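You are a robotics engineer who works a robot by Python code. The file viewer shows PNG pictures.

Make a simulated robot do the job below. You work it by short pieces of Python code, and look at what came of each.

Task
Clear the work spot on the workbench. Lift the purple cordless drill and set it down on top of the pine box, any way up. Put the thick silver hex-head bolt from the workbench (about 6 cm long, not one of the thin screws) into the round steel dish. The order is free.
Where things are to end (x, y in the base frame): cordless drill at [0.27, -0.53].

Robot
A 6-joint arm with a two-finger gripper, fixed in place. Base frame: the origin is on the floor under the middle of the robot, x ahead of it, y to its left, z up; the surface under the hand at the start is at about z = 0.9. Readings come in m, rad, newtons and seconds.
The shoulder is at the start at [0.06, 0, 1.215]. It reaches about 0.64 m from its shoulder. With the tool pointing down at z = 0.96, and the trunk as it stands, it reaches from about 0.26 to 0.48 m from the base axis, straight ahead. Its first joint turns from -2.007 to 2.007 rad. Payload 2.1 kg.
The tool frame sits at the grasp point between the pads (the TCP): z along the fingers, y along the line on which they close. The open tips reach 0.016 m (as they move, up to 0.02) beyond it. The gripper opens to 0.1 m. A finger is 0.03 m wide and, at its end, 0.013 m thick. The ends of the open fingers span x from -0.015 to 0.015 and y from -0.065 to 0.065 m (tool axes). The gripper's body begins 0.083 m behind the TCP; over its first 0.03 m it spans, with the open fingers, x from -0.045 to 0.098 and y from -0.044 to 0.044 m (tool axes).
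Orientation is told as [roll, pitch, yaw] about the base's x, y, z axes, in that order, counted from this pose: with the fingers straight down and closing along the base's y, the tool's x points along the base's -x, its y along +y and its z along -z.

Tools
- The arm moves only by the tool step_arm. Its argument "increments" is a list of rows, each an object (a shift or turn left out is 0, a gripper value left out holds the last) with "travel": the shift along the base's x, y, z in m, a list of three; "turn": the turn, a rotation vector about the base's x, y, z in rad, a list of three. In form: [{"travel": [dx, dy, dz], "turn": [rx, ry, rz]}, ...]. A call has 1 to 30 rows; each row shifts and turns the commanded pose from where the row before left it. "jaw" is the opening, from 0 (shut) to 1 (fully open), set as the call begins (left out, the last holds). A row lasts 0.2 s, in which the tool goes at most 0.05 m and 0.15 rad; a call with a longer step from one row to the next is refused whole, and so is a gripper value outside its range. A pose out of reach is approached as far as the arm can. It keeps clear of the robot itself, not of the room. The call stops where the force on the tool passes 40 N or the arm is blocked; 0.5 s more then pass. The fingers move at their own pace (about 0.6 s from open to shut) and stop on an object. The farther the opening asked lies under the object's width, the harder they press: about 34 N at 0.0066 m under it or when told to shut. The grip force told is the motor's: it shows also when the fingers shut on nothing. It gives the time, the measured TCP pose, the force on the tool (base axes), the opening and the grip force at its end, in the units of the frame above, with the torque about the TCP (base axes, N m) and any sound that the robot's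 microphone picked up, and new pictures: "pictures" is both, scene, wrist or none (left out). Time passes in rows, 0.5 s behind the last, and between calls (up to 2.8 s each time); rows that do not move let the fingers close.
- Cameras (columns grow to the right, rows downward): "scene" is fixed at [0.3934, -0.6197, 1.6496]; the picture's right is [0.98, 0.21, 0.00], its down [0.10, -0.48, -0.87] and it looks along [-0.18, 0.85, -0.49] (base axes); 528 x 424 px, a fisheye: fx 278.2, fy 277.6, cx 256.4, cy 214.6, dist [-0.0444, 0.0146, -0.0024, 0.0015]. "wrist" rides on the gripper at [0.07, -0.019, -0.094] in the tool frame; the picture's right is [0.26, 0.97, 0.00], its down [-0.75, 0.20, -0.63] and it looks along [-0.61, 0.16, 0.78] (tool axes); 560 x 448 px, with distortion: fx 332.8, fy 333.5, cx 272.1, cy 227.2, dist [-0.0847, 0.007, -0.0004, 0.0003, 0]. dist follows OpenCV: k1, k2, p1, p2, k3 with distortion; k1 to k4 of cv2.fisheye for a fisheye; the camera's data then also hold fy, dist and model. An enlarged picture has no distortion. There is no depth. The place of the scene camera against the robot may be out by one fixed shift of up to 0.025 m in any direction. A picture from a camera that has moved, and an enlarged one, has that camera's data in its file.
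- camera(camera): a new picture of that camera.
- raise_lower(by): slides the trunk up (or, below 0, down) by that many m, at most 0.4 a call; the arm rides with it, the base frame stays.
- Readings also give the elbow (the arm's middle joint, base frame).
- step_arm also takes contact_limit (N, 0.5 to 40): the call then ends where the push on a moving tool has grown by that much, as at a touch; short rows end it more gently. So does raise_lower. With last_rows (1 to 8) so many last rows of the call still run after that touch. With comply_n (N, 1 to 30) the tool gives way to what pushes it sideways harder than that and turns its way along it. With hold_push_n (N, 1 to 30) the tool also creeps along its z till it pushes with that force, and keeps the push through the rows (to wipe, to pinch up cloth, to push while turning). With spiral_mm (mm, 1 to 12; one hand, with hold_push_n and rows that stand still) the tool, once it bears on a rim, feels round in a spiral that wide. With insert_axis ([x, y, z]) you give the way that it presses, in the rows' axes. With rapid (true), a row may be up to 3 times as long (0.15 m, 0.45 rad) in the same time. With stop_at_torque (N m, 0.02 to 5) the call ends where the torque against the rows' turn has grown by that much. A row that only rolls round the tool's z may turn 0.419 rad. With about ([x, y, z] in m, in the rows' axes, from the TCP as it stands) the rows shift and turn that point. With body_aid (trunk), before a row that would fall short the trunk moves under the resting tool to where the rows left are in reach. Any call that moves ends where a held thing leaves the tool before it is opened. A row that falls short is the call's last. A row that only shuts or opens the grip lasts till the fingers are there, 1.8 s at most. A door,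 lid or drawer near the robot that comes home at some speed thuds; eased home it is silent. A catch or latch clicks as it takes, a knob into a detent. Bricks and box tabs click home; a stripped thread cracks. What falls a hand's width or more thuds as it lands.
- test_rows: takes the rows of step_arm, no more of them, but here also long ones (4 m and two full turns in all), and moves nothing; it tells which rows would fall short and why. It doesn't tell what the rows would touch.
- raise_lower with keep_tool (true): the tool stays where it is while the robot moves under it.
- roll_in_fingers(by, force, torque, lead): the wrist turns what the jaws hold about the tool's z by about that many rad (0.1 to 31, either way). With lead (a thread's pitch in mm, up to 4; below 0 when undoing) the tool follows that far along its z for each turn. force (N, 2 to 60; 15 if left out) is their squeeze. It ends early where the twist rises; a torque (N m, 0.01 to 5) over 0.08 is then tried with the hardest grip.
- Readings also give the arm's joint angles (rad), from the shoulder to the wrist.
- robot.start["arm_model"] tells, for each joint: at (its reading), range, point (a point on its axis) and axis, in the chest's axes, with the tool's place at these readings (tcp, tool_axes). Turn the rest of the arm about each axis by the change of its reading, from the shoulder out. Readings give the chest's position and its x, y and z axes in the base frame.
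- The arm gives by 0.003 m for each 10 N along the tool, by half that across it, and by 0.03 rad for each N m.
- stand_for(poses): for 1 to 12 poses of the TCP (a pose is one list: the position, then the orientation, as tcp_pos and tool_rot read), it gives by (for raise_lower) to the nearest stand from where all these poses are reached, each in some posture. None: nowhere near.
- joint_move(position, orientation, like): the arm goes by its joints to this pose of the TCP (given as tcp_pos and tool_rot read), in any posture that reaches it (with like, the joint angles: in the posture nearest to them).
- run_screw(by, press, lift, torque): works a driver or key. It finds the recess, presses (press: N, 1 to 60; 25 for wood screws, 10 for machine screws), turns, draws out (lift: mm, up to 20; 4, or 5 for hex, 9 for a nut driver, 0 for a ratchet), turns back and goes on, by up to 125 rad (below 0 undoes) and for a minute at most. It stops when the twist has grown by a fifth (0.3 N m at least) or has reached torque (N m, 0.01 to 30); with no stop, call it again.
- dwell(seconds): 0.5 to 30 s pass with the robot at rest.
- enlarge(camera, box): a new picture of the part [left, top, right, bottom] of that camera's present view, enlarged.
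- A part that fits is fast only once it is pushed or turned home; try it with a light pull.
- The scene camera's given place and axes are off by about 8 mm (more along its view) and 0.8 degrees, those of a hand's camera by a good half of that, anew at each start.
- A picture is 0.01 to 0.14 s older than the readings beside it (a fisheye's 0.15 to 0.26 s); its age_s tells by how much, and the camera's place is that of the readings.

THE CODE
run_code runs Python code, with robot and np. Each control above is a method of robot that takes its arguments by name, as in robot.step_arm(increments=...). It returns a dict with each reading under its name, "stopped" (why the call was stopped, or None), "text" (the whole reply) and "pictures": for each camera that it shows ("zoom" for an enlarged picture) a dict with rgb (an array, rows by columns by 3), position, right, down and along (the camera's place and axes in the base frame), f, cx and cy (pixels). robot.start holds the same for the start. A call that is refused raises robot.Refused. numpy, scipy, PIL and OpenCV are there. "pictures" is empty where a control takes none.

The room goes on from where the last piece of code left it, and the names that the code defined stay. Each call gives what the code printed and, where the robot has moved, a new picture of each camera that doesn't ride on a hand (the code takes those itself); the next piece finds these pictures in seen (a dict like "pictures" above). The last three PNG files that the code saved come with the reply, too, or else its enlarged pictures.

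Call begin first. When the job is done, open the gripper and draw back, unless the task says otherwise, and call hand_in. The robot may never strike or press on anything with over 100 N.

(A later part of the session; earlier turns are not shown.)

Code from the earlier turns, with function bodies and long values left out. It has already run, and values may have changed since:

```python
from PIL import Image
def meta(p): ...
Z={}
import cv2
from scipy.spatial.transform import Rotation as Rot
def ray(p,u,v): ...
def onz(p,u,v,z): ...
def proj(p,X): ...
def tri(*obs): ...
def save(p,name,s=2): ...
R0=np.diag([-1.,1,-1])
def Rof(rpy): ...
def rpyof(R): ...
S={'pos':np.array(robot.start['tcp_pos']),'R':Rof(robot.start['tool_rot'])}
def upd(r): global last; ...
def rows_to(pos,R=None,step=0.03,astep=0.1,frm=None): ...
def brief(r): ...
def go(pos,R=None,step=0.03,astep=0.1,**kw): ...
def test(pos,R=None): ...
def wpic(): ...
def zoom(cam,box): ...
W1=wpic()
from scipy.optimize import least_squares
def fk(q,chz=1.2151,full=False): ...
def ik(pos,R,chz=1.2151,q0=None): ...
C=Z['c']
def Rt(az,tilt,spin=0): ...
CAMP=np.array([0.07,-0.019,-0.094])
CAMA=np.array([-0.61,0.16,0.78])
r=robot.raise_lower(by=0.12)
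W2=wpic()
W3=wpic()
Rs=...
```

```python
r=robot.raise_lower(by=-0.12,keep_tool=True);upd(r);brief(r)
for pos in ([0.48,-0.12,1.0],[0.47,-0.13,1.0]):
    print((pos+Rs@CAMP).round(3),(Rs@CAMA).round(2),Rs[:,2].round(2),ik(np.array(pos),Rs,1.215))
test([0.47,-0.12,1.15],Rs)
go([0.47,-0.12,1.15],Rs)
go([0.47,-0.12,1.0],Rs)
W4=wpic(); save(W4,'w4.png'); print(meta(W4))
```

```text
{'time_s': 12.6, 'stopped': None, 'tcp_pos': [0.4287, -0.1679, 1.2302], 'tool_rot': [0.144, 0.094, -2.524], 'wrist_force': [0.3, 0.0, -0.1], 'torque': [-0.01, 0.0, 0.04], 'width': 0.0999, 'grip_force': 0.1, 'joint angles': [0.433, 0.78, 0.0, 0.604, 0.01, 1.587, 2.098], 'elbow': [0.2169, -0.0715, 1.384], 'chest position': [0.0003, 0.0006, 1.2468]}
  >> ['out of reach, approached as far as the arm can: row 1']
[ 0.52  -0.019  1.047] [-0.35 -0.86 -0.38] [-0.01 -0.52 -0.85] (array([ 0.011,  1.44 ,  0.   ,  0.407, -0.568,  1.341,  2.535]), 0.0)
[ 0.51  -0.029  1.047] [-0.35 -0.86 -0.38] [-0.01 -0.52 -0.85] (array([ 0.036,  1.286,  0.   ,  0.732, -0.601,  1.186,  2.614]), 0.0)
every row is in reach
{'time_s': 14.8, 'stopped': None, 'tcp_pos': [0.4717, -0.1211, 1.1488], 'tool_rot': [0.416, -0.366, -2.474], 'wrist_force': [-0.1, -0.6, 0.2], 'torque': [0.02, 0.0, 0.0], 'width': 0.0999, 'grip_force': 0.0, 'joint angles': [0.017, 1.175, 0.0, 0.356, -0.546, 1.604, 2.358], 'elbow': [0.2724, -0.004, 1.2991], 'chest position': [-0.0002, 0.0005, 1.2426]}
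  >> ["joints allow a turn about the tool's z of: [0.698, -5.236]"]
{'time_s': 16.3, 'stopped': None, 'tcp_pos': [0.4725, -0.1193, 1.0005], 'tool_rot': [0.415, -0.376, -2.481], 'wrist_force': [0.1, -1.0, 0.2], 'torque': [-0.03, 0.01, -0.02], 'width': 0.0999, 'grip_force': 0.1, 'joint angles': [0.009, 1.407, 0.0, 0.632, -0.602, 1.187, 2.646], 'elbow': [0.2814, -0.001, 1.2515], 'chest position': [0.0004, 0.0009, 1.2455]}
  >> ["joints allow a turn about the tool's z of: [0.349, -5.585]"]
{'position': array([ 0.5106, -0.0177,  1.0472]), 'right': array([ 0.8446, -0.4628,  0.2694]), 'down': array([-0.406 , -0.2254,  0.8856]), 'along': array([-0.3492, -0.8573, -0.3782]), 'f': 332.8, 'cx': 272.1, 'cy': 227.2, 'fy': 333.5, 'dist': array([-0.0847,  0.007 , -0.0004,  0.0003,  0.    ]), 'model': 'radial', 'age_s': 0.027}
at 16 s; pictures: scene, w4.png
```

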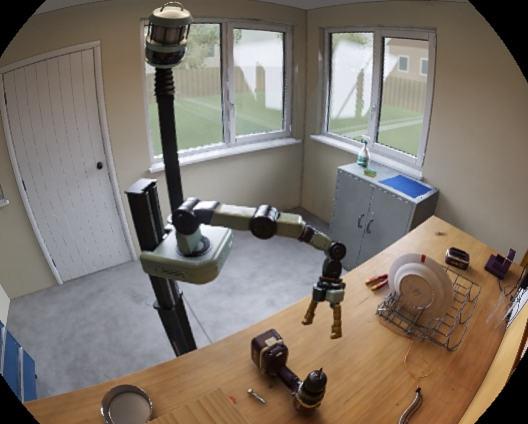

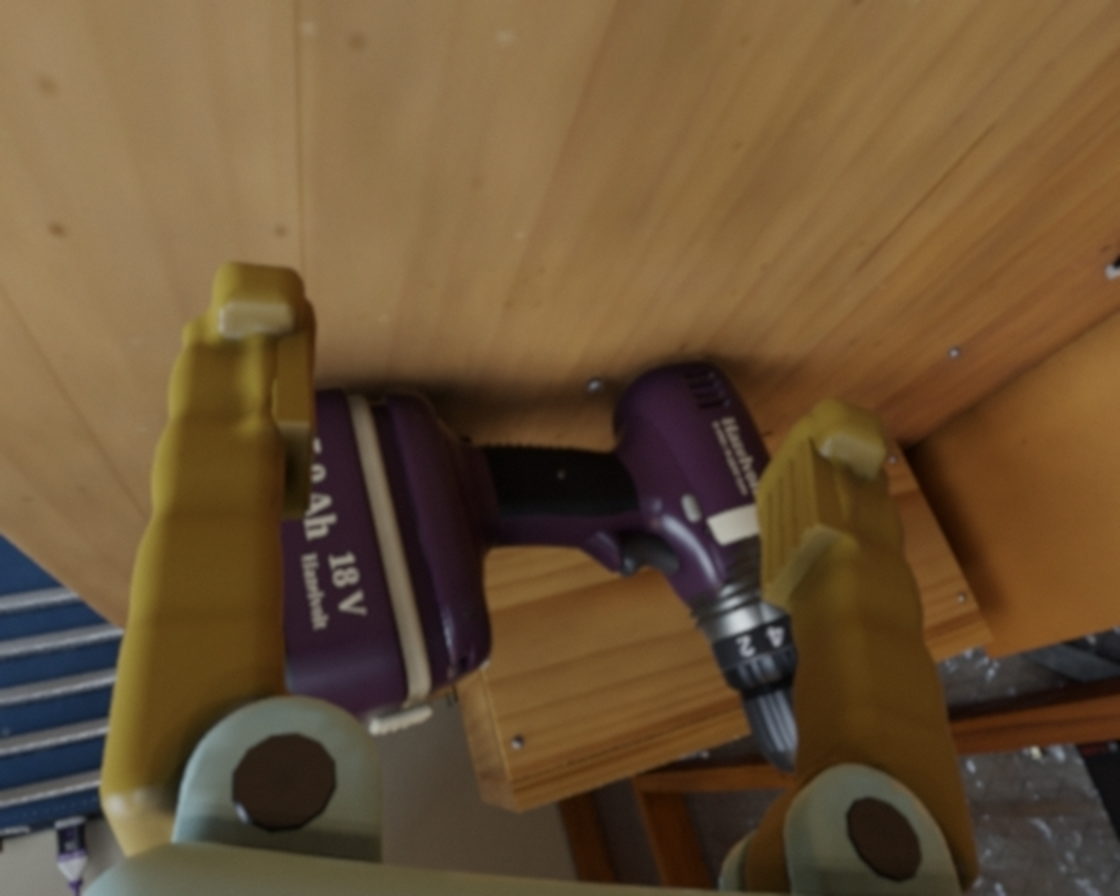

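```python
P={'W1':W1,'W2':W2,'W3':W3,'W4':W4,'wa':Z['wa'],'Za':Z['a'],'C':C}
F={
'A':dict(W1=(210,152),W2=(158,229),W3=(557,627),W4=(517,742),wa=(335,313)),
'B':dict(W2=(256,149),W3=(527,502),wa=(461,228)),
'N':dict(W3=(590,273),W4=(595,385)),
'F':dict(W2=(529,519),W3=(924,290),W4=(954,352),C=(677,877)),
'ft':dict(W3=(1046,550),W4=(962,598)),
'fb':dict(W3=(944,451),W4=(893,460),W2=(366,581)),
'tip':dict(W2=(551,532),Za=(751,408),W1=(287,552)),
'latch':dict(W1=(545,327),W3=(412,376),W4=(400,718),Za=(385,160),wa=(805,545)),
'bh':dict(W2=(396,82),W3=(482,409),W1=(413,172),Za=(240,602),wa=(640,330)),
'bt':dict(W2=(423,171),W3=(548,390),W1=(374,221),Za=(347,727),wa=(590,398)),
'c1':dict(W1=(190,157),W2=(104,237),W3=(550,682),W4=(520,811),Za=(22,572),wa=(296,326)),
'led':dict(W2=(574,113),W3=(482,364),Za=(441,266)),
'scr2':dict(W2=(27,677),W3=(963,621),C=(617,960)),
'screwhead':dict(W3=(757,659),W1=(18,316),wa=(63,528),C=(530,791)),
'conn':dict(W2=(616,568),W3=(1031,184),C=(740,880)),
'gear':dict(W2=(495,108),Za=(388,550),wa=(691,426),W1=(448,243)),
}
def corr(p,x):
    q=dict(p); M=np.stack([p['right'],p['down'],p['along']],1)
    M2=M@Rot.from_rotvec(x[3:]).as_matrix()
    q['position']=p['position']+M@x[:3];q['right'],q['down'],q['along']=M2.T
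    return q
def px(uv): return (uv[0]/2-0.25,uv[1]/2-0.25)
def BA(P,F,scene=('Za','C')):
    names=list(F)
    X0=np.array([tri(*[(P[k],*px(v)) for k,v in F[n].items()])[0] for n in names])
    def res(x):
        Q={k:corr(p,x[6:12] if k in scene else x[:6]) for k,p in P.items()}
        out=[x[:3]/0.005,x[3:6]/0.008,x[6:9]/0.015,x[9:12]/0.014]
        for i,n in enumerate(names):
            for k,v in F[n].items(): out.append((proj(Q[k],x[12+3*i:15+3*i])[0]-px(v))/1.0)
        return np.concatenate(out)
    s=least_squares(res,np.r_[np.zeros(12),X0.ravel()],loss='soft_l1')
    print('wrist',s.x[:6].round(4),'scene',s.x[6:12].round(4),'rms',np.sqrt(np.mean(s.fun[12:]**2)))
    X={n:s.x[12+3*i:15+3*i] for i,n in enumerate(names)}
    for i,n in enumerate(names): print(n,X[n].round(4),X0[i])
    return s.x[:6],s.x[6:12],X
xw,xs,X=BA(P,F)
```

```text
wrist [-0.0031 -0.0012 -0.0094 -0.0004  0.0062  0.0054] scene [ 0.0014  0.014   0.0157 -0.0096 -0.0043  0.0031] rms 11.158127185325402
A [ 0.2772 -0.4022  1.0495] [ 0.2819 -0.3995  1.0491]
B [ 0.2767 -0.4023  0.9198] [ 0.2807 -0.3985  0.9266]
N [ 0.4335 -0.2946  0.9014] [ 0.4312 -0.2966  0.9022]
F [ 0.6238 -0.4926  0.9007] [ 0.6224 -0.4906  0.9018]
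ft [ 0.5728 -0.6518  1.0496] [ 0.5684 -0.648   1.0447]
fb [ 0.5726 -0.6504  0.9198] [ 0.5689 -0.6453  0.9194]
tip [ 0.4606 -0.3356  1.136 ] [ 0.4613 -0.3303  1.1392]
latch [ 0.3416 -0.2143  1.0291] [ 0.3436 -0.2125  1.0334]
bh [ 0.308  -0.3168  0.9088] [ 0.3104 -0.3138  0.9201]
bt [ 0.3532 -0.3427  0.9028] [ 0.3544 -0.3387  0.9141]
c1 [ 0.2682 -0.396   1.088 ] [ 0.2719 -0.3919  1.0891]
led [ 0.3672 -0.2411  1.0153] [ 0.3696 -0.2392  1.0318]
scr2 [ 0.4847 -0.5948  1.089 ] [ 0.4448 -0.5999  1.1176]
screwhead [ 0.3671 -0.4879  1.0926] [ 0.3689 -0.4828  1.0926]
conn [ 0.7273 -0.4727  0.9016] [ 0.7281 -0.4717  0.9019]
gear [ 0.3572 -0.2849  0.9005] [ 0.3577 -0.283   0.9142]
at 16 s; pictures: none, as the robot has not moved
```

```python
F['scr2']=dict(W2=(27,677),W3=(963,621))
xw,xs,X=BA(P,F)
def cw(p): return corr(p,xw)
def cs(p): return corr(p,xs)
from PIL import ImageDraw
def rect(p,O,eu,ev,ur,vr,name,sc=3500,grid=0.02):
    us=np.arange(ur[0],ur[1],1/sc);vs=np.arange(vr[1],vr[0],-1/sc)
    U,V=np.meshgrid(us,vs);Pts=np.array(O)+U.reshape(-1,1)*np.array(eu)+V.reshape(-1,1)*np.array(ev)
    Xc=Pts-p['position'];c=np.stack([Xc@p['right'],Xc@p['down'],Xc@p['along']],1)
    x=c[:,0]/c[:,2];y=c[:,1]/c[:,2]
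    if p.get('dist') is not None:
        k1,k2,p1,p2,k3=p['dist'];r2=x*x+y*y;f=1+k1*r2+k2*r2*r2
        x,y=x*f+2*p1*x*y+p2*(r2+2*x*x),y*f+p1*(r2+2*y*y)+2*p2*x*y
    mx=(p['cx']+p['f']*x).reshape(U.shape).astype('f4');my=(p['cy']+p.get('fy',p['f'])*y).reshape(U.shape).astype('f4')
    im=Image.fromarray(cv2.remap(p['rgb'],mx,my,cv2.INTER_CUBIC));d=ImageDraw.Draw(im,'RGBA')
    for u in np.arange(np.ceil(ur[0]/grid)*grid,ur[1],grid):
        d.line([((u-ur[0])*sc,0),((u-ur[0])*sc,im.height)],fill=(0,255,255,70));d.text(((u-ur[0])*sc+2,2),f'{u:.2f}',fill='white')
    for v in np.arange(np.ceil(vr[0]/grid)*grid,vr[1],grid):
        d.line([(0,(vr[1]-v)*sc),(im.width,(vr[1]-v)*sc)],fill=(0,255,255,70));d.text((2,(vr[1]-v)*sc+2),f'{v:.2f}',fill='white')
    if name: im.save(name)
    return im
dd=X['tip']-X['latch'];daz=np.degrees(np.arctan2(dd[1],dd[0]));print(daz)
du=np.array([np.cos(np.radians(daz)),np.sin(np.radians(daz)),0]);dv=np.array([-du[1],du[0],0]);DO=np.r_[X['latch'][:2],0]
ez=np.array([0,0,1.])
rect(cw(W4),DO,du,ez,(-0.08,0.24),(0.87,1.16),'r4.png')
rect(cw(W3),DO,du,ez,(-0.08,0.24),(0.87,1.16),'r3.png')
rect(cw(W2),DO+0.955*ez,du,dv,(-0.04,0.24),(-0.12,0.1),'r2.png')
```

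```text
wrist [-0.0052 -0.0028 -0.008  -0.0011  0.0103  0.0077] scene [-0.0007  0.0153  0.019  -0.0121 -0.0033 -0.0003] rms 1.291115439603931
A [ 0.2769 -0.4021  1.0476] [ 0.2819 -0.3995  1.0491]
B [ 0.2767 -0.4021  0.9175] [ 0.2807 -0.3985  0.9266]
N [ 0.4334 -0.2944  0.9   ] [ 0.4312 -0.2966  0.9022]
F [ 0.6238 -0.4921  0.9002] [ 0.6224 -0.4906  0.9018]
ft [ 0.573  -0.6519  1.0493] [ 0.5684 -0.648   1.0447]
fb [ 0.5729 -0.6498  0.9195] [ 0.5689 -0.6453  0.9194]
tip [ 0.4594 -0.3358  1.1351] [ 0.4613 -0.3303  1.1392]
latch [ 0.3413 -0.2143  1.0268] [ 0.3436 -0.2125  1.0334]
bh [ 0.3081 -0.3167  0.9062] [ 0.3104 -0.3138  0.9201]
bt [ 0.3533 -0.3426  0.9005] [ 0.3544 -0.3387  0.9141]
c1 [ 0.2679 -0.396   1.0862] [ 0.2719 -0.3919  1.0891]
led [ 0.3669 -0.2411  1.0129] [ 0.3696 -0.2392  1.0318]
scr2 [ 0.6229 -3.016  -0.0691] [ 0.5142 -1.6227  0.6277]
screwhead [ 0.3666 -0.4876  1.0905] [ 0.3689 -0.4828  1.0926]
conn [ 0.7272 -0.4721  0.9015] [ 0.7281 -0.4717  0.9019]
gear [ 0.3573 -0.2848  0.8978] [ 0.3577 -0.283   0.9142]
-45.807077971317334
at 16 s; pictures: r4.png, r3.png, r2.png
```

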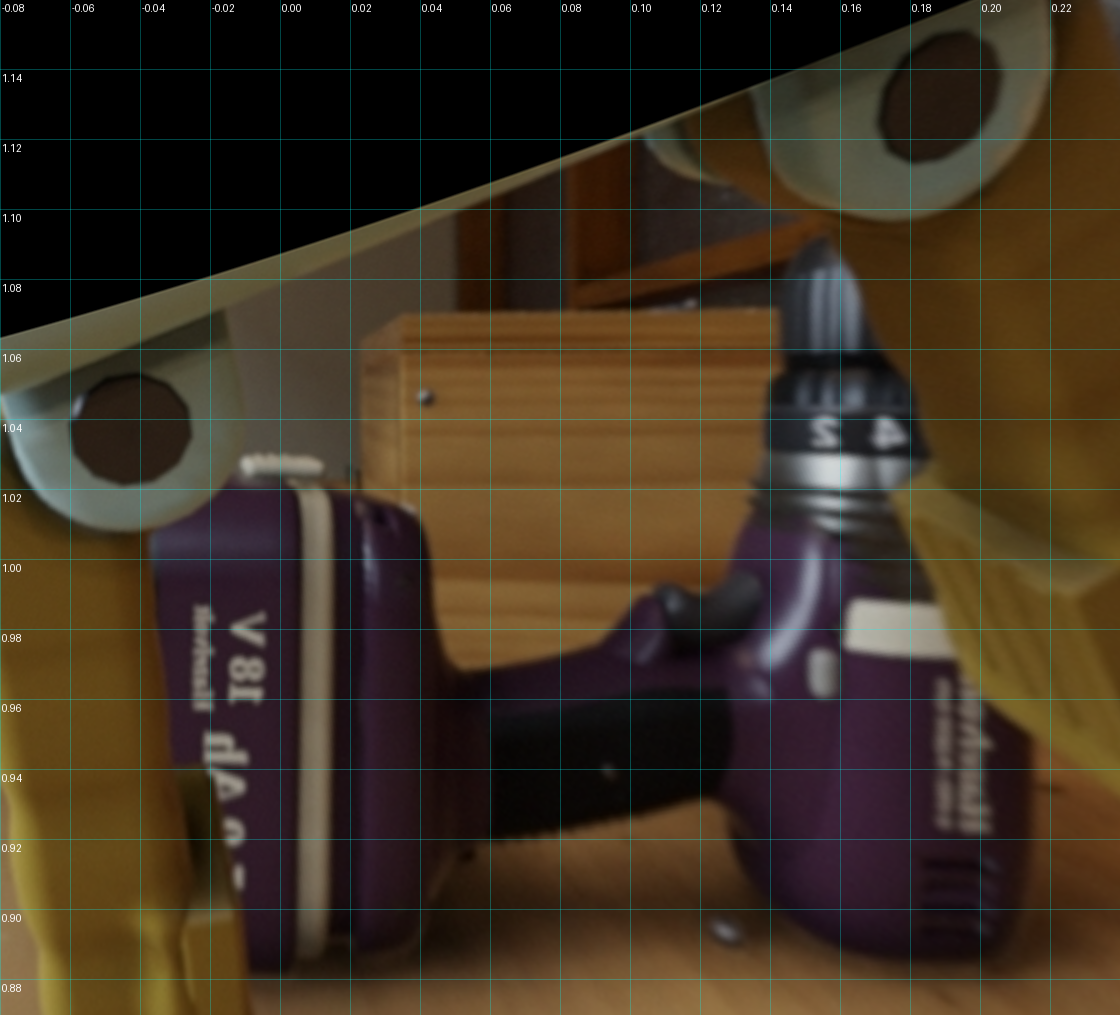

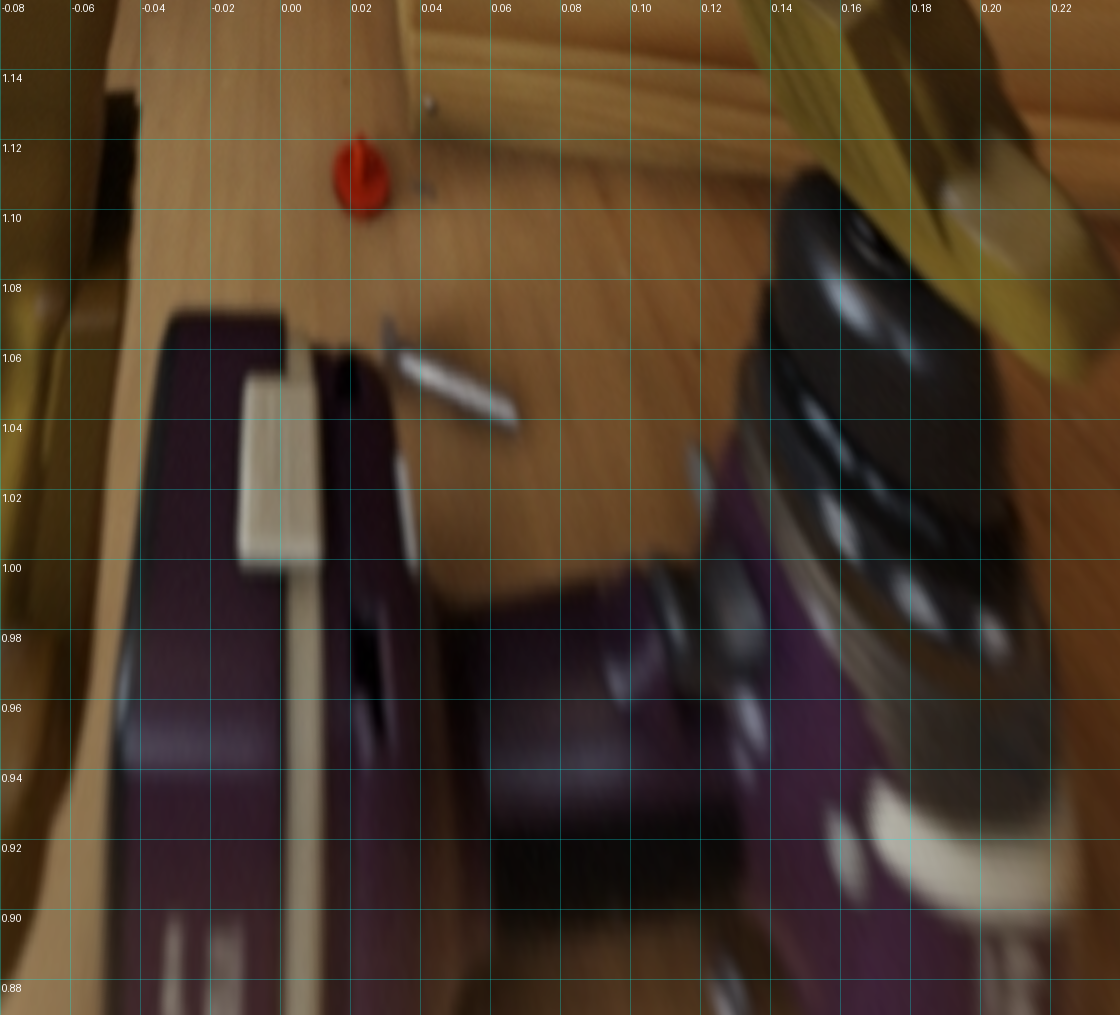

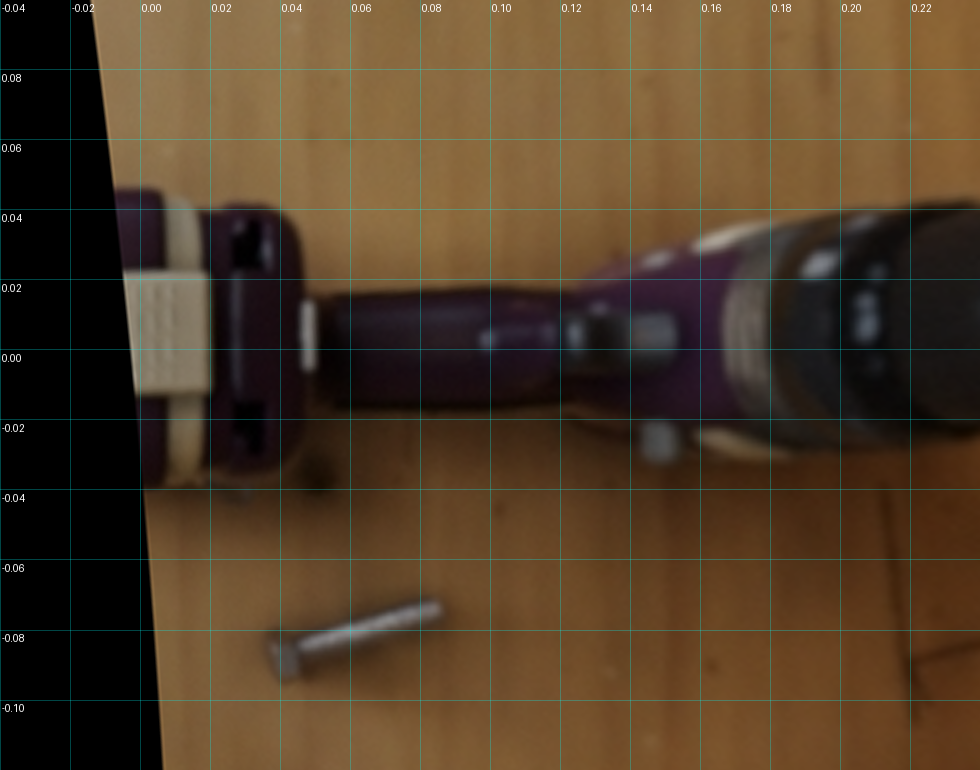

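```python
del F['scr2']
xw,xs,X=BA(P,F)
dd=X['tip']-X['latch'];daz=np.degrees(np.arctan2(dd[1],dd[0]));print(daz)
go([0.45,-0.12,1.19],Rs)
Rg=Rt(daz,7,0)
def D(u,v,z): return DO+u*du+v*dv+z*ez
for u in (0.08,0.09,0.1): print(u,D(u,0,0.96),ik(D(u,0,0.96),Rg,1.18,q0=[.7,1.2,0,.7,0,1.2,0]))
go([0.38,-0.16,1.20],Rg,jaw=0.34)
W5=wpic(); save(W5,'w5.png')
uv=proj(cs(seen['scene']),S['pos']+[0,0,0.06])[0]
G=zoom('scene',[int(uv[0]-50),int(uv[1]-50),int(uv[0]+50),int(uv[1]+50)]); save(G,'g.png')
```

```text
wrist [-0.0036 -0.0018 -0.0092 -0.001   0.0074  0.0052] scene [ 0.0012  0.0138  0.0172 -0.0113 -0.0051  0.0014] rms 0.5435366464618641
A [ 0.2772 -0.4022  1.0492] [ 0.2819 -0.3995  1.0491]
B [ 0.2767 -0.4023  0.9196] [ 0.2807 -0.3985  0.9266]
N [ 0.4335 -0.2946  0.901 ] [ 0.4312 -0.2966  0.9022]
F [ 0.624  -0.4922  0.9006] [ 0.6224 -0.4906  0.9018]
ft [ 0.5732 -0.6518  1.0495] [ 0.5684 -0.648   1.0447]
fb [ 0.573  -0.6504  0.9196] [ 0.5689 -0.6453  0.9194]
tip [ 0.4601 -0.3354  1.1361] [ 0.4613 -0.3303  1.1392]
latch [ 0.3414 -0.2144  1.0286] [ 0.3436 -0.2125  1.0334]
bh [ 0.308  -0.3169  0.9082] [ 0.3104 -0.3138  0.9201]
bt [ 0.3533 -0.3427  0.9024] [ 0.3544 -0.3387  0.9141]
c1 [ 0.2681 -0.396   1.0878] [ 0.2719 -0.3919  1.0891]
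led [ 0.367  -0.241   1.0147] [ 0.3696 -0.2392  1.0318]
screwhead [ 0.3671 -0.4879  1.0923] [ 0.3689 -0.4828  1.0926]
conn [ 0.7273 -0.4721  0.9019] [ 0.7281 -0.4717  0.9019]
gear [ 0.3572 -0.285   0.9   ] [ 0.3577 -0.283   0.9142]
-45.56331544127299
{'time_s': 18.3, 'stopped': None, 'tcp_pos': [0.4488, -0.1212, 1.1899], 'tool_rot': [0.415, -0.372, -2.478], 'wrist_force': [-0.1, 0.3, -1.0], 'torque': [-0.01, 0.0, -0.01], 'width': 0.0999, 'grip_force': 0.1, 'joint angles': [0.016, 0.892, 0.0, 0.735, -0.55, 1.529, 2.41], 'elbow': [0.2467, -0.0037, 1.3595], 'chest position': [0.0003, 0.0009, 1.2455]}
  >> ["joints allow a turn about the tool's z of: [0.524, -5.411]"]
0.08 [ 0.39706886 -0.27170808  0.96      ] (array([ 0.671,  1.157,  0.   ,  0.87 , -0.018,  0.993,  0.133]), 0.0)
0.09 [ 0.40403962 -0.27887805  0.96      ] (array([ 0.674,  1.25 ,  0.   ,  0.677, -0.017,  1.094,  0.128]), 0.0)
0.1 [ 0.41101039 -0.28604802  0.96      ] (array([ 0.677,  1.438,  0.   ,  0.285, -0.015,  1.293,  0.122]), 0.0012)
{'time_s': 22.2, 'stopped': None, 'tcp_pos': [0.3777, -0.1595, 1.1993], 'tool_rot': [0.006, -0.119, -0.794], 'wrist_force': [0.1, -0.1, 0.0], 'torque': [0.03, 0.0, -0.01], 'width': 0.0343, 'grip_force': 0.1, 'joint angles': [0.442, 0.475, 0.0, 1.285, -0.038, 1.269, 0.361], 'elbow': [0.1744, -0.0556, 1.4283], 'chest position': [0.0001, 0.0006, 1.2455]}
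  >> ["joints allow a turn about the tool's z of: [2.618, -3.316]"]
at 22 s; pictures: scene, w5.png, g.png
```

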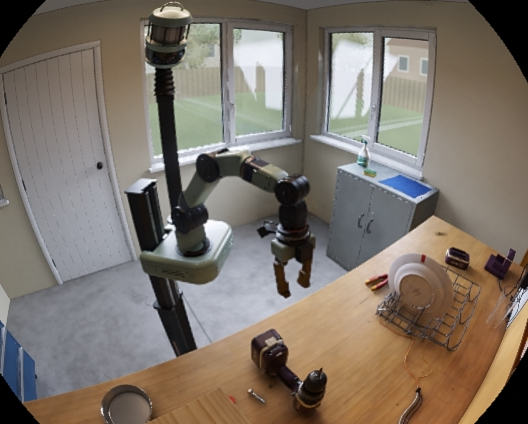

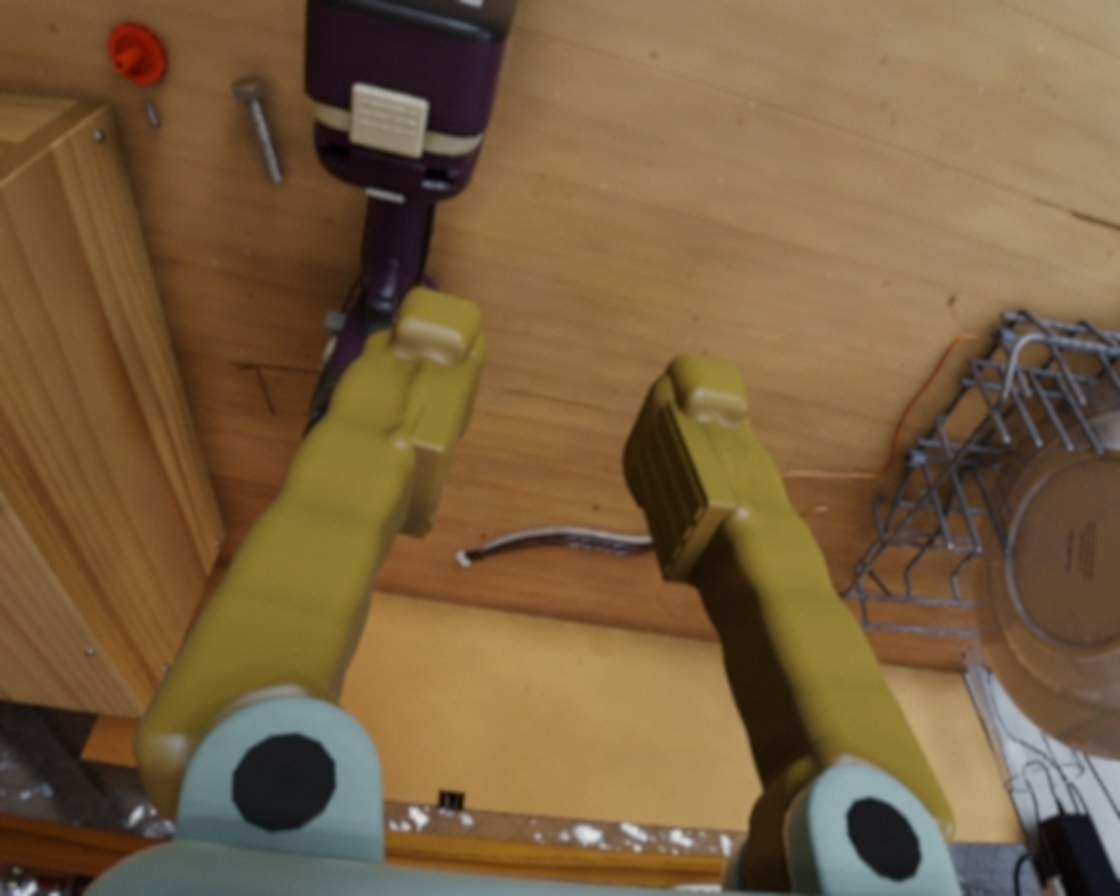

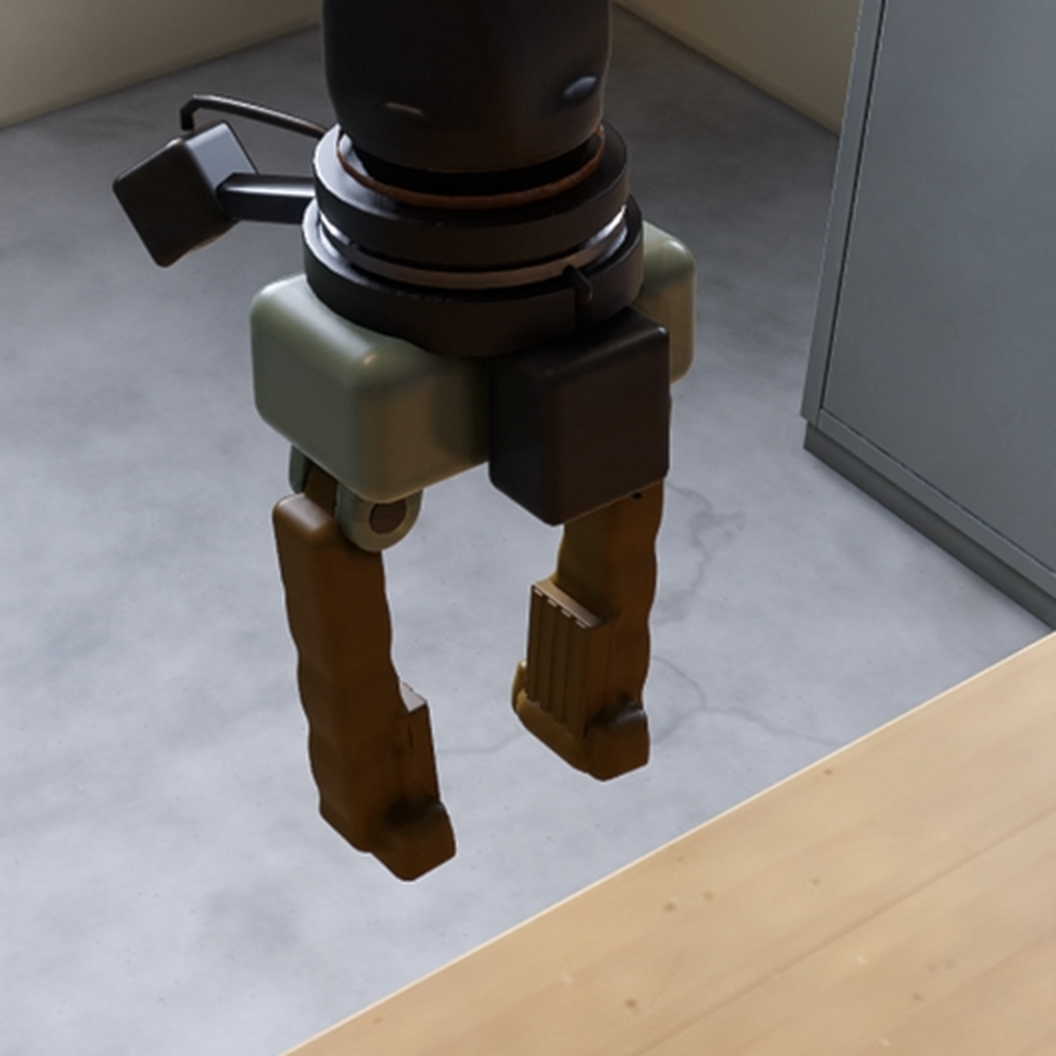

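```python
Gc=cs(G)
def T(x): return S['pos']+S['R']@np.array(x,float)
im=Image.fromarray(G['rgb']).resize((1056,1056),Image.LANCZOS);d=ImageDraw.Draw(im)
def mark(d,p,X,c='red',s=2):
    u,v=(proj(p,X)[0]+0.5)*s;d.ellipse([u-3,v-3,u+3,v+3],fill=c)
for x in [(0,0,0),(0.015,-0.017,0.02),(-0.015,-0.017,0.02),(0.015,0.017,0.02),(-0.015,0.017,0.02),(-0.015,-0.030,0.02),(-0.015,0.030,0.02)]: mark(d,Gc,T(x))
for x in [(0.07,-0.019,-0.094)]: mark(d,Gc,T(x),'cyan')
for x in [(-0.045,-0.015,-0.083),(-0.045,0.015,-0.083),(-0.02,-0.044,-0.083),(0.02,-0.044,-0.083)]: mark(d,Gc,T(x),'yellow')
im.save('g.png')
for nm,uv in dict(low=(166,268),left=(112,188)).items():
    o,dr=ray(Gc,*px(uv));ol=S['R'].T@(o-S['pos']);dl=S['R'].T@dr
    print(nm,[(ol+dl*(y-ol[1])/dl[1]).round(4) for y in (-0.03,-0.035,-0.04)])
for az in (-68,-60,-50):
    Rp=Rt(az,97,0)
    for chz in (1.2,1.28,1.35):
        print(az,chz,ik(np.array([0.275,-0.543,1.215]),Rp,chz,q0=[1.2,1.0,0,1.2,0,-0.8,0]))
```

```text
low [array([ 0.0744, -0.03  , -0.0907]), array([ 0.0661, -0.035 , -0.0962]), array([ 0.0577, -0.04  , -0.1016])]
left [array([ 0.096 , -0.03  , -0.1024]), array([ 0.0872, -0.035 , -0.1076]), array([ 0.0785, -0.04  , -0.1129])]
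-68 1.2 (array([ 1.198,  0.958,  0.   ,  1.348, -0.015, -0.858,  0.011]), 0.0)
-68 1.28 (array([ 1.198,  1.223,  0.   ,  1.239, -0.013, -1.014,  0.008]), 0.0)
-68 1.35 (array([ 1.198,  1.523,  0.   ,  0.968, -0.013, -1.043,  0.008]), 0.0)
-60 1.2 (array([ 1.28 ,  0.974,  0.   ,  1.313, -0.306, -0.866,  0.231]), 0.0)
-60 1.28 (array([ 1.28 ,  1.239,  0.   ,  1.202, -0.274, -1.013,  0.177]), 0.0)
-60 1.35 (array([ 1.28 ,  1.543,  0.   ,  0.918, -0.27 , -1.033,  0.17 ]), 0.0)
-50 1.2 (array([ 1.375,  1.039,  0.   ,  1.173, -0.658, -0.897,  0.516]), 0.0)
-50 1.28 (array([ 1.375,  1.304,  0.   ,  1.048, -0.6  , -1.01 ,  0.416]), 0.0)
-50 1.35 (array([ 1.375,  1.641,  0.   ,  0.686, -0.609, -0.99 ,  0.432]), 0.0)
at 22 s; pictures: g.png
```

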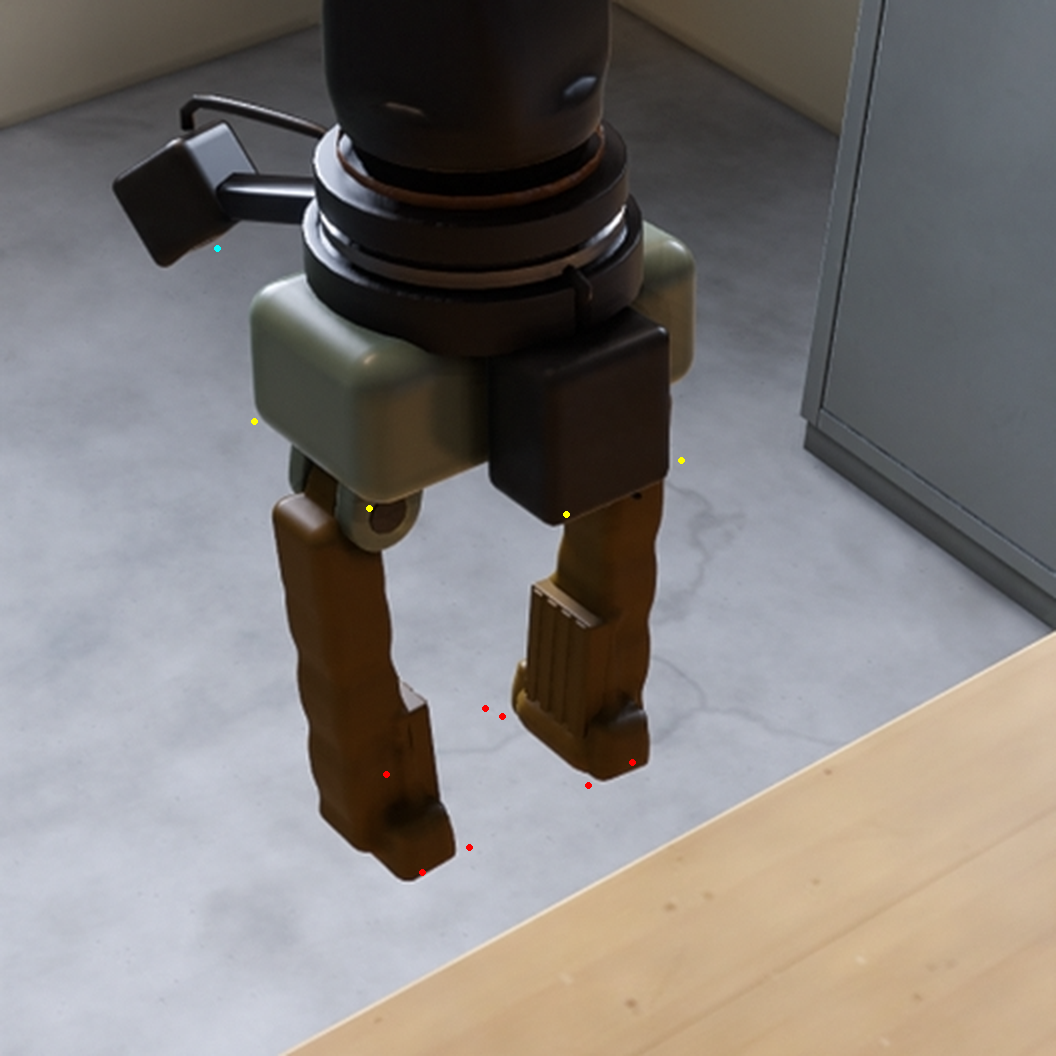

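```python
du=np.array([np.cos(np.radians(daz)),np.sin(np.radians(daz)),0]);dv=np.array([-du[1],du[0],0]);DO=np.r_[X['latch'][:2],0]
Rg=Rt(daz,6,0)
r=robot.raise_lower(by=0.075,keep_tool=True);upd(r);brief(r)
test(D(0.088,0,1.11),Rg)
go(D(0.06,0,1.17),Rg,jaw=0.7)
go(D(0.088,0,1.10),Rg,step=0.015)
W6=wpic(); save(W6,'w6.png')
rect(cw(W6),DO+0.955*ez,du,dv,(-0.02,0.2),(-0.1,0.1),'r6.png')
print(D(0.088,0,1.1))
```

```text
{'time_s': 23.9, 'stopped': None, 'tcp_pos': [0.377, -0.1596, 1.1991], 'tool_rot': [0.008, -0.12, -0.8], 'wrist_force': [-0.5, -0.4, 0.8], 'torque': [-0.02, 0.0, 0.0], 'width': 0.0343, 'grip_force': 0.0, 'joint angles': [0.443, 0.545, 0.0, 1.525, -0.042, 0.958, 0.377], 'elbow': [0.1848, -0.062, 1.4882], 'chest position': [-0.0002, 0.0001, 1.3169]}
every row is in reach
{'time_s': 25.3, 'stopped': None, 'tcp_pos': [0.3816, -0.2546, 1.1707], 'tool_rot': [-0.006, -0.104, -0.792], 'wrist_force': [0.1, 0.3, -0.6], 'torque': [-0.03, -0.02, 0.02], 'width': 0.0706, 'grip_force': 0.1, 'joint angles': [0.66, 0.892, 0.0, 1.033, -0.021, 1.114, 0.141], 'elbow': [0.2081, -0.1133, 1.4294], 'chest position': [-0.0001, 0.0004, 1.3169]}
  >> ["joints allow a turn about the tool's z of: [2.793, -3.142]"]
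{'time_s': 27.1, 'stopped': None, 'tcp_pos': [0.4042, -0.2788, 1.0991], 'tool_rot': [0.0, -0.107, -0.791], 'wrist_force': [0.3, -0.2, 0.3], 'torque': [-0.01, -0.05, 0.0], 'width': 0.0706, 'grip_force': 0.1, 'joint angles': [0.674, 1.293, 0.0, 0.572, -0.014, 1.168, 0.124], 'elbow': [0.2317, -0.1369, 1.3478], 'chest position': [-0.0003, 0.0001, 1.3169]}
  >> ["joints allow a turn about the tool's z of: [2.793, -3.142]"]
[ 0.40303808 -0.27720112  1.1       ]
at 27 s; pictures: scene, w6.png, r6.png
```

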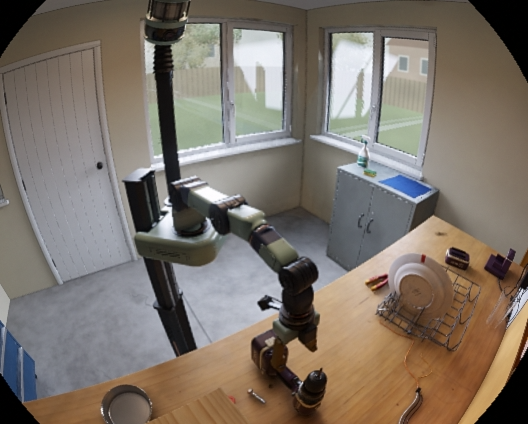

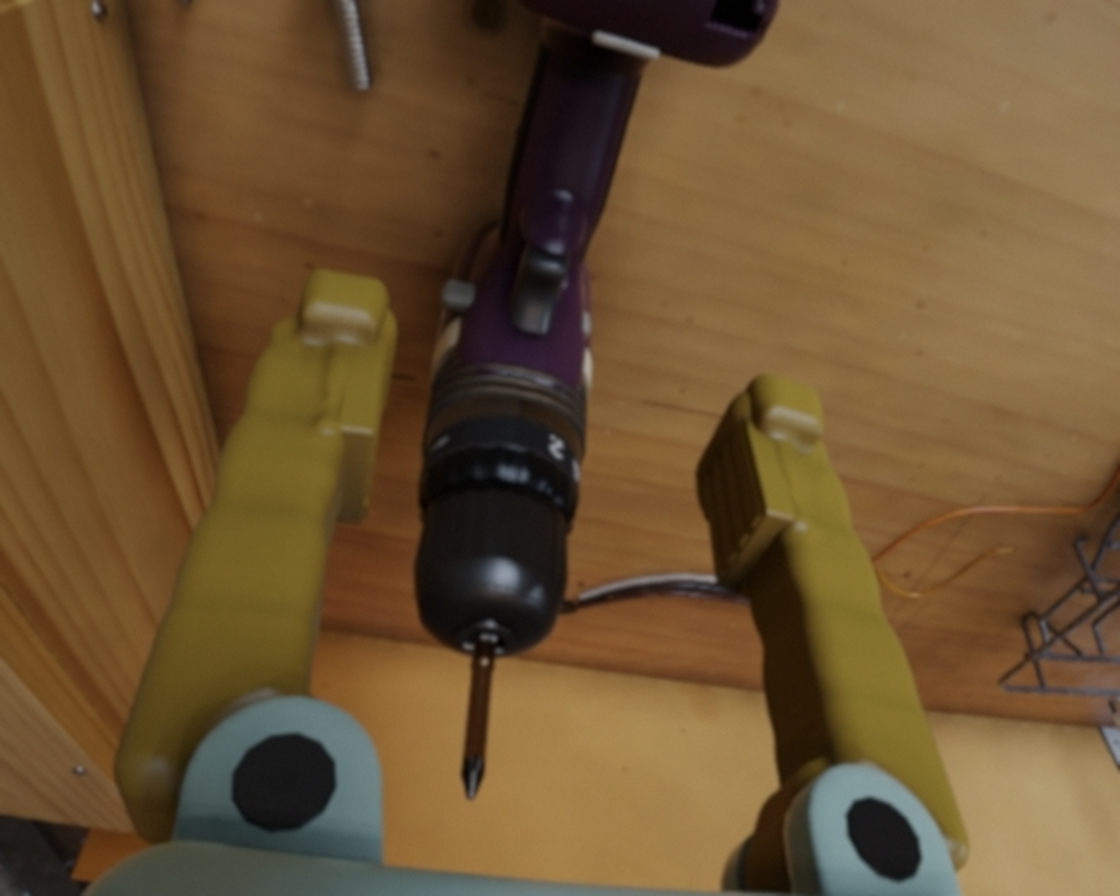

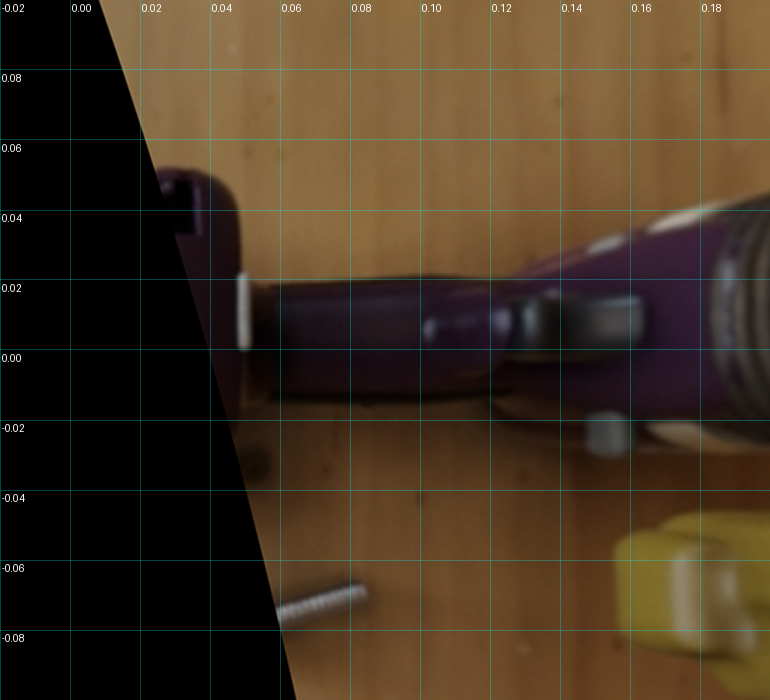

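```python
go(D(0.087,0.002,1.10),Rg)
r=robot.raise_lower(by=-0.05,contact_limit=5);upd(r);brief(r)
r=robot.raise_lower(by=-0.065,contact_limit=4);upd(r);brief(r)
def loc(p): p=np.array(p)-DO; return np.array([p@du,p@dv,p[2]]).round(4)
print(loc(S['pos']))
W7=wpic(); save(W7,'w7.png')
G=zoom('scene',[235,300,345,410]); save(G,'g.png')
```

```text
{'time_s': 27.7, 'stopped': None, 'tcp_pos': [0.4056, -0.2764, 1.1004], 'tool_rot': [0.005, -0.102, -0.803], 'wrist_force': [0.2, 0.5, -0.2], 'torque': [-0.01, -0.01, -0.01], 'width': 0.0706, 'grip_force': 0.0, 'joint angles': [0.672, 1.295, 0.0, 0.56, -0.009, 1.185, 0.134], 'elbow': [0.2335, -0.1391, 1.3468], 'chest position': [-0.0002, 0.0001, 1.3169]}
  >> ["joints allow a turn about the tool's z of: [2.793, -3.142]"]
{'time_s': 31.2, 'stopped': None, 'tcp_pos': [0.4044, -0.2762, 1.053], 'tool_rot': [0.005, -0.102, -0.803], 'wrist_force': [0.8, -0.2, 0.2], 'torque': [-0.05, -0.01, 0.01], 'width': 0.0706, 'grip_force': 0.1, 'joint angles': [0.67, 1.299, 0.0, 0.569, -0.009, 1.175, 0.134], 'elbow': [0.2311, -0.133, 1.2994], 'chest position': [-0.0007, 0.0004, 1.2699]}
{'time_s': 35.9, 'stopped': None, 'tcp_pos': [0.4055, -0.2758, 0.9854], 'tool_rot': [0.005, -0.102, -0.803], 'wrist_force': [0.0, 0.4, 0.0], 'torque': [0.05, 0.05, -0.04], 'width': 0.0706, 'grip_force': 0.1, 'joint angles': [0.67, 1.297, 0.0, 0.574, -0.009, 1.171, 0.136], 'elbow': [0.2321, -0.135, 1.234], 'chest position': [-0.0009, -0.0003, 1.2054]}
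[0.0887 0.0027 0.9854]
at 36 s; pictures: scene, w7.png, g.png
```

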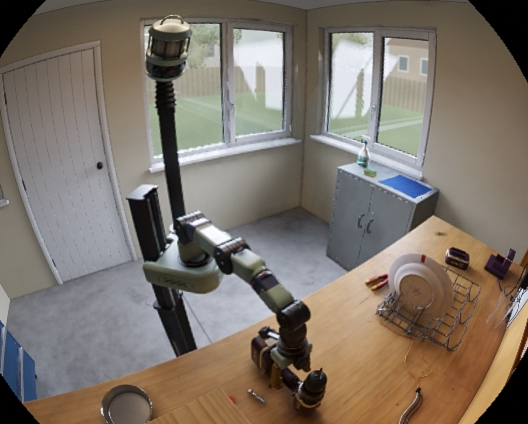

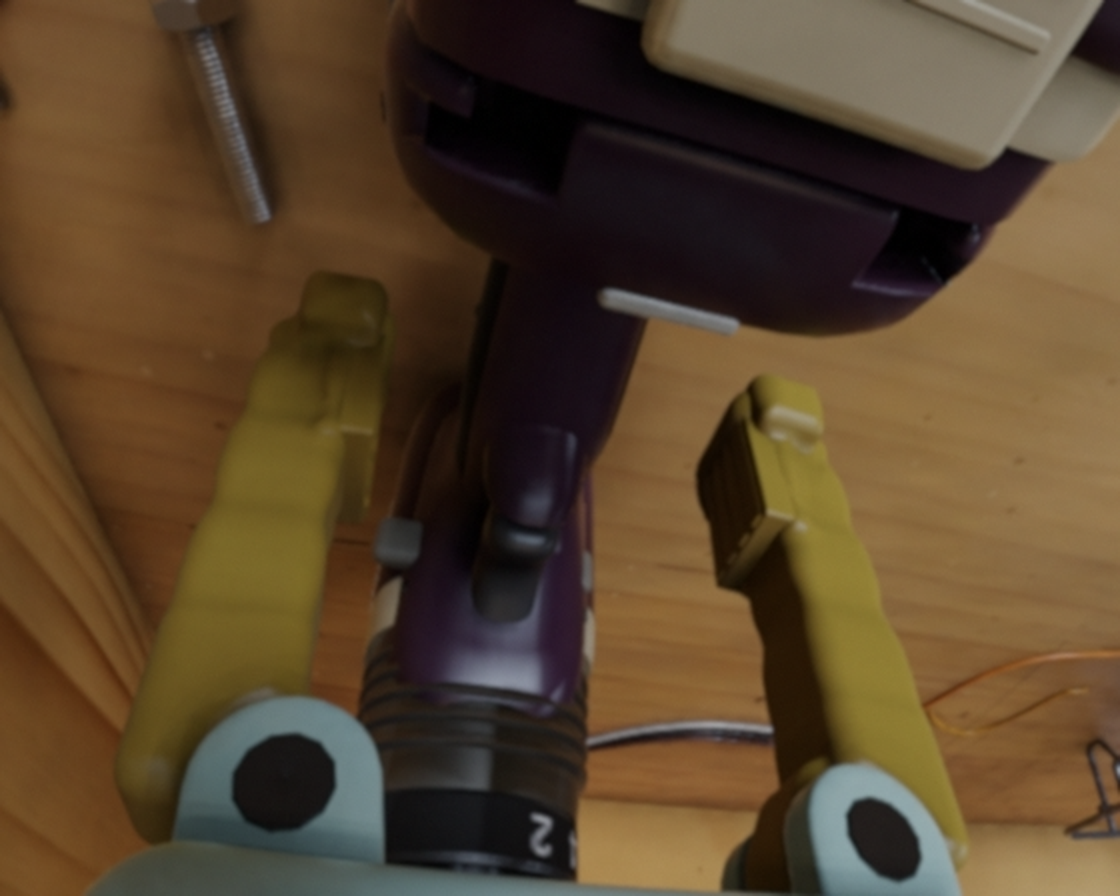

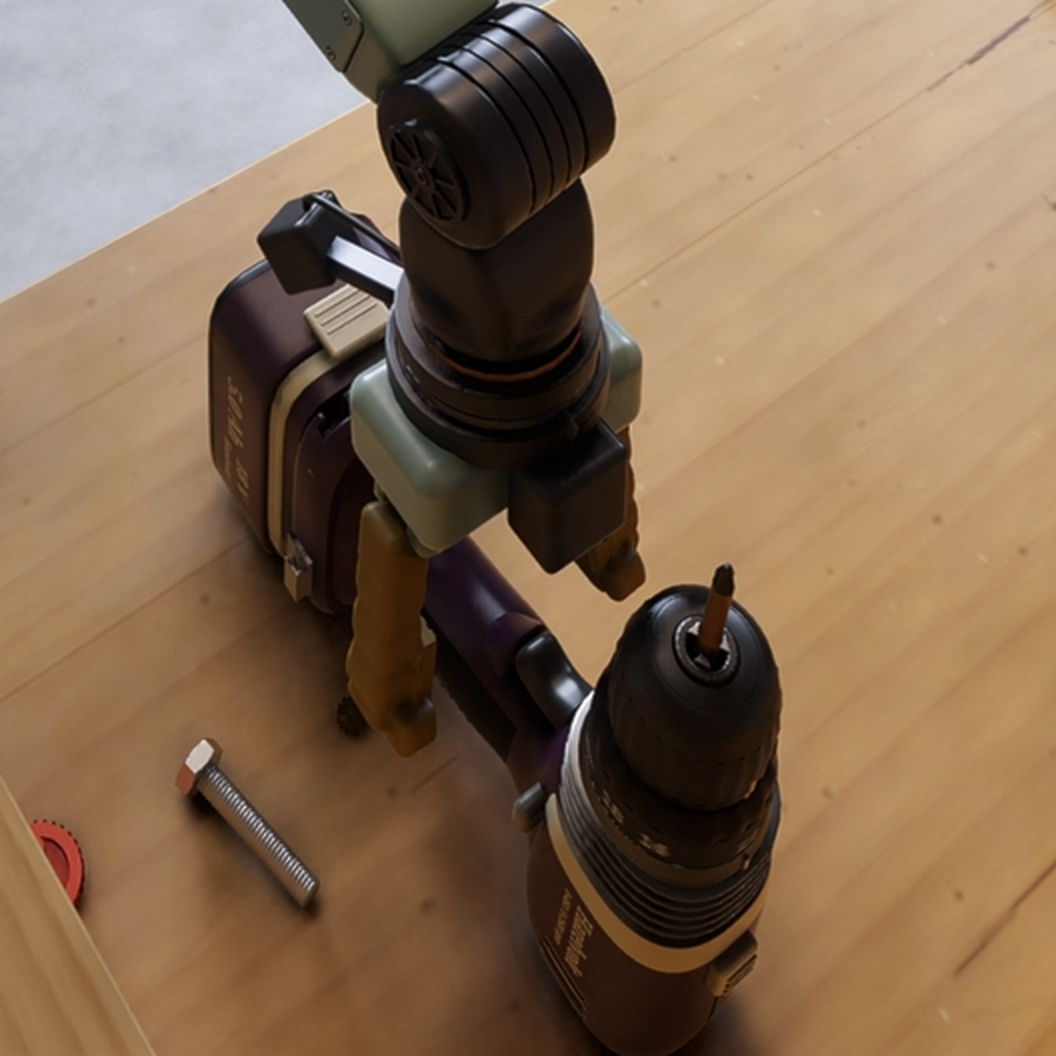

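```python
P.update(W5=W5,W6=W6,W7=W7)
F['led'].update(W5=(385,195),W6=(626,45),W7=(668,310))
F['latch'].update(W5=(390,121))
F['tip'].update(W6=(471,797))
F['bt'].update(W5=(277,180),W6=(363,87),W7=(262,220))
F['bh'].update(W5=(248,90))
F['B'].update(W5=(99,135),W6=(97,9))
F['conn'].update(W5=(464,558))
F['l1']=dict(W7=(648,52),W5=(350,144),W2=(549,51),Za=(368,197),W3=(434,401))
F['l2']=dict(W7=(988,163),W5=(422,157),W2=(617,56),Za=(430,165),W3=(435,352))
F['sw']=dict(W7=(398,540),W6=(458,293),W2=(504,285),W5=(335,321))
xw,xs,X=BA(P,F)
for k in ('l1','l2','led','tip','sw','latch'): print(k,loc(X[k]))
print('camera',loc(W7['position']),loc(cw(W7)['position']),'low corner',loc(T([0.08,-0.019,-0.087])))
rect(cw(W7),DO+0.955*ez,du,dv,(0.0,0.2),(-0.1,0.1),'r7.png')
```

```text
wrist [-0.0053 -0.0022 -0.0121 -0.0044  0.0126  0.0003] scene [ 0.0017  0.0069  0.0179 -0.0186 -0.0087 -0.0028] rms 0.6757262307753601
A [ 0.2774 -0.4025  1.0519] [ 0.2819 -0.3995  1.0491]
B [ 0.2779 -0.4028  0.9209] [ 0.2826 -0.3996  0.9236]
N [ 0.4334 -0.2949  0.9012] [ 0.4312 -0.2966  0.9022]
F [ 0.6264 -0.4919  0.9014] [ 0.6224 -0.4906  0.9018]
ft [ 0.5769 -0.6531  1.0516] [ 0.5684 -0.648   1.0447]
fb [ 0.5762 -0.6518  0.9208] [ 0.5689 -0.6453  0.9194]
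tip [ 0.4601 -0.3345  1.1408] [ 0.4618 -0.3302  1.138 ]
latch [ 0.3409 -0.214   1.0302] [ 0.3443 -0.2124  1.0334]
bh [ 0.3081 -0.3172  0.9095] [ 0.311  -0.3136  0.9188]
bt [ 0.3543 -0.3431  0.905 ] [ 0.3569 -0.3385  0.9126]
c1 [ 0.2682 -0.3962  1.0909] [ 0.2719 -0.3919  1.0891]
led [ 0.3668 -0.2407  1.0168] [ 0.3697 -0.239   1.0275]
screwhead [ 0.3681 -0.4877  1.0948] [ 0.3689 -0.4828  1.0926]
conn [ 0.7302 -0.4707  0.9026] [ 0.7288 -0.4716  0.9005]
gear [ 0.3576 -0.2851  0.9014] [ 0.3577 -0.283   0.9142]
l1 [ 0.3378 -0.2316  1.0328] [ 0.3431 -0.2297  1.0459]
l2 [ 0.3578 -0.2119  1.0304] [ 0.3614 -0.2125  1.0397]
sw [ 0.4199 -0.3311  0.9787] [ 0.4266 -0.3331  0.9732]
l1 [ 0.0097 -0.0147  1.0328]
l2 [0.0097 0.0134 1.0304]
led [ 3.6600e-02 -3.0000e-04  1.0168e+00]
tip [1.6880e-01 6.0000e-04 1.1408e+00]
sw [ 0.1383 -0.0257  0.9787]
latch [-7.0000e-04 -1.0000e-04  1.0302e+00]
camera [ 0.0091 -0.0159  1.0733] [ 7.0000e-04 -2.3400e-02  1.0804e+00] low corner [ 1.0000e-04 -1.6000e-02  1.0637e+00]
at 36 s; pictures: r7.png
```

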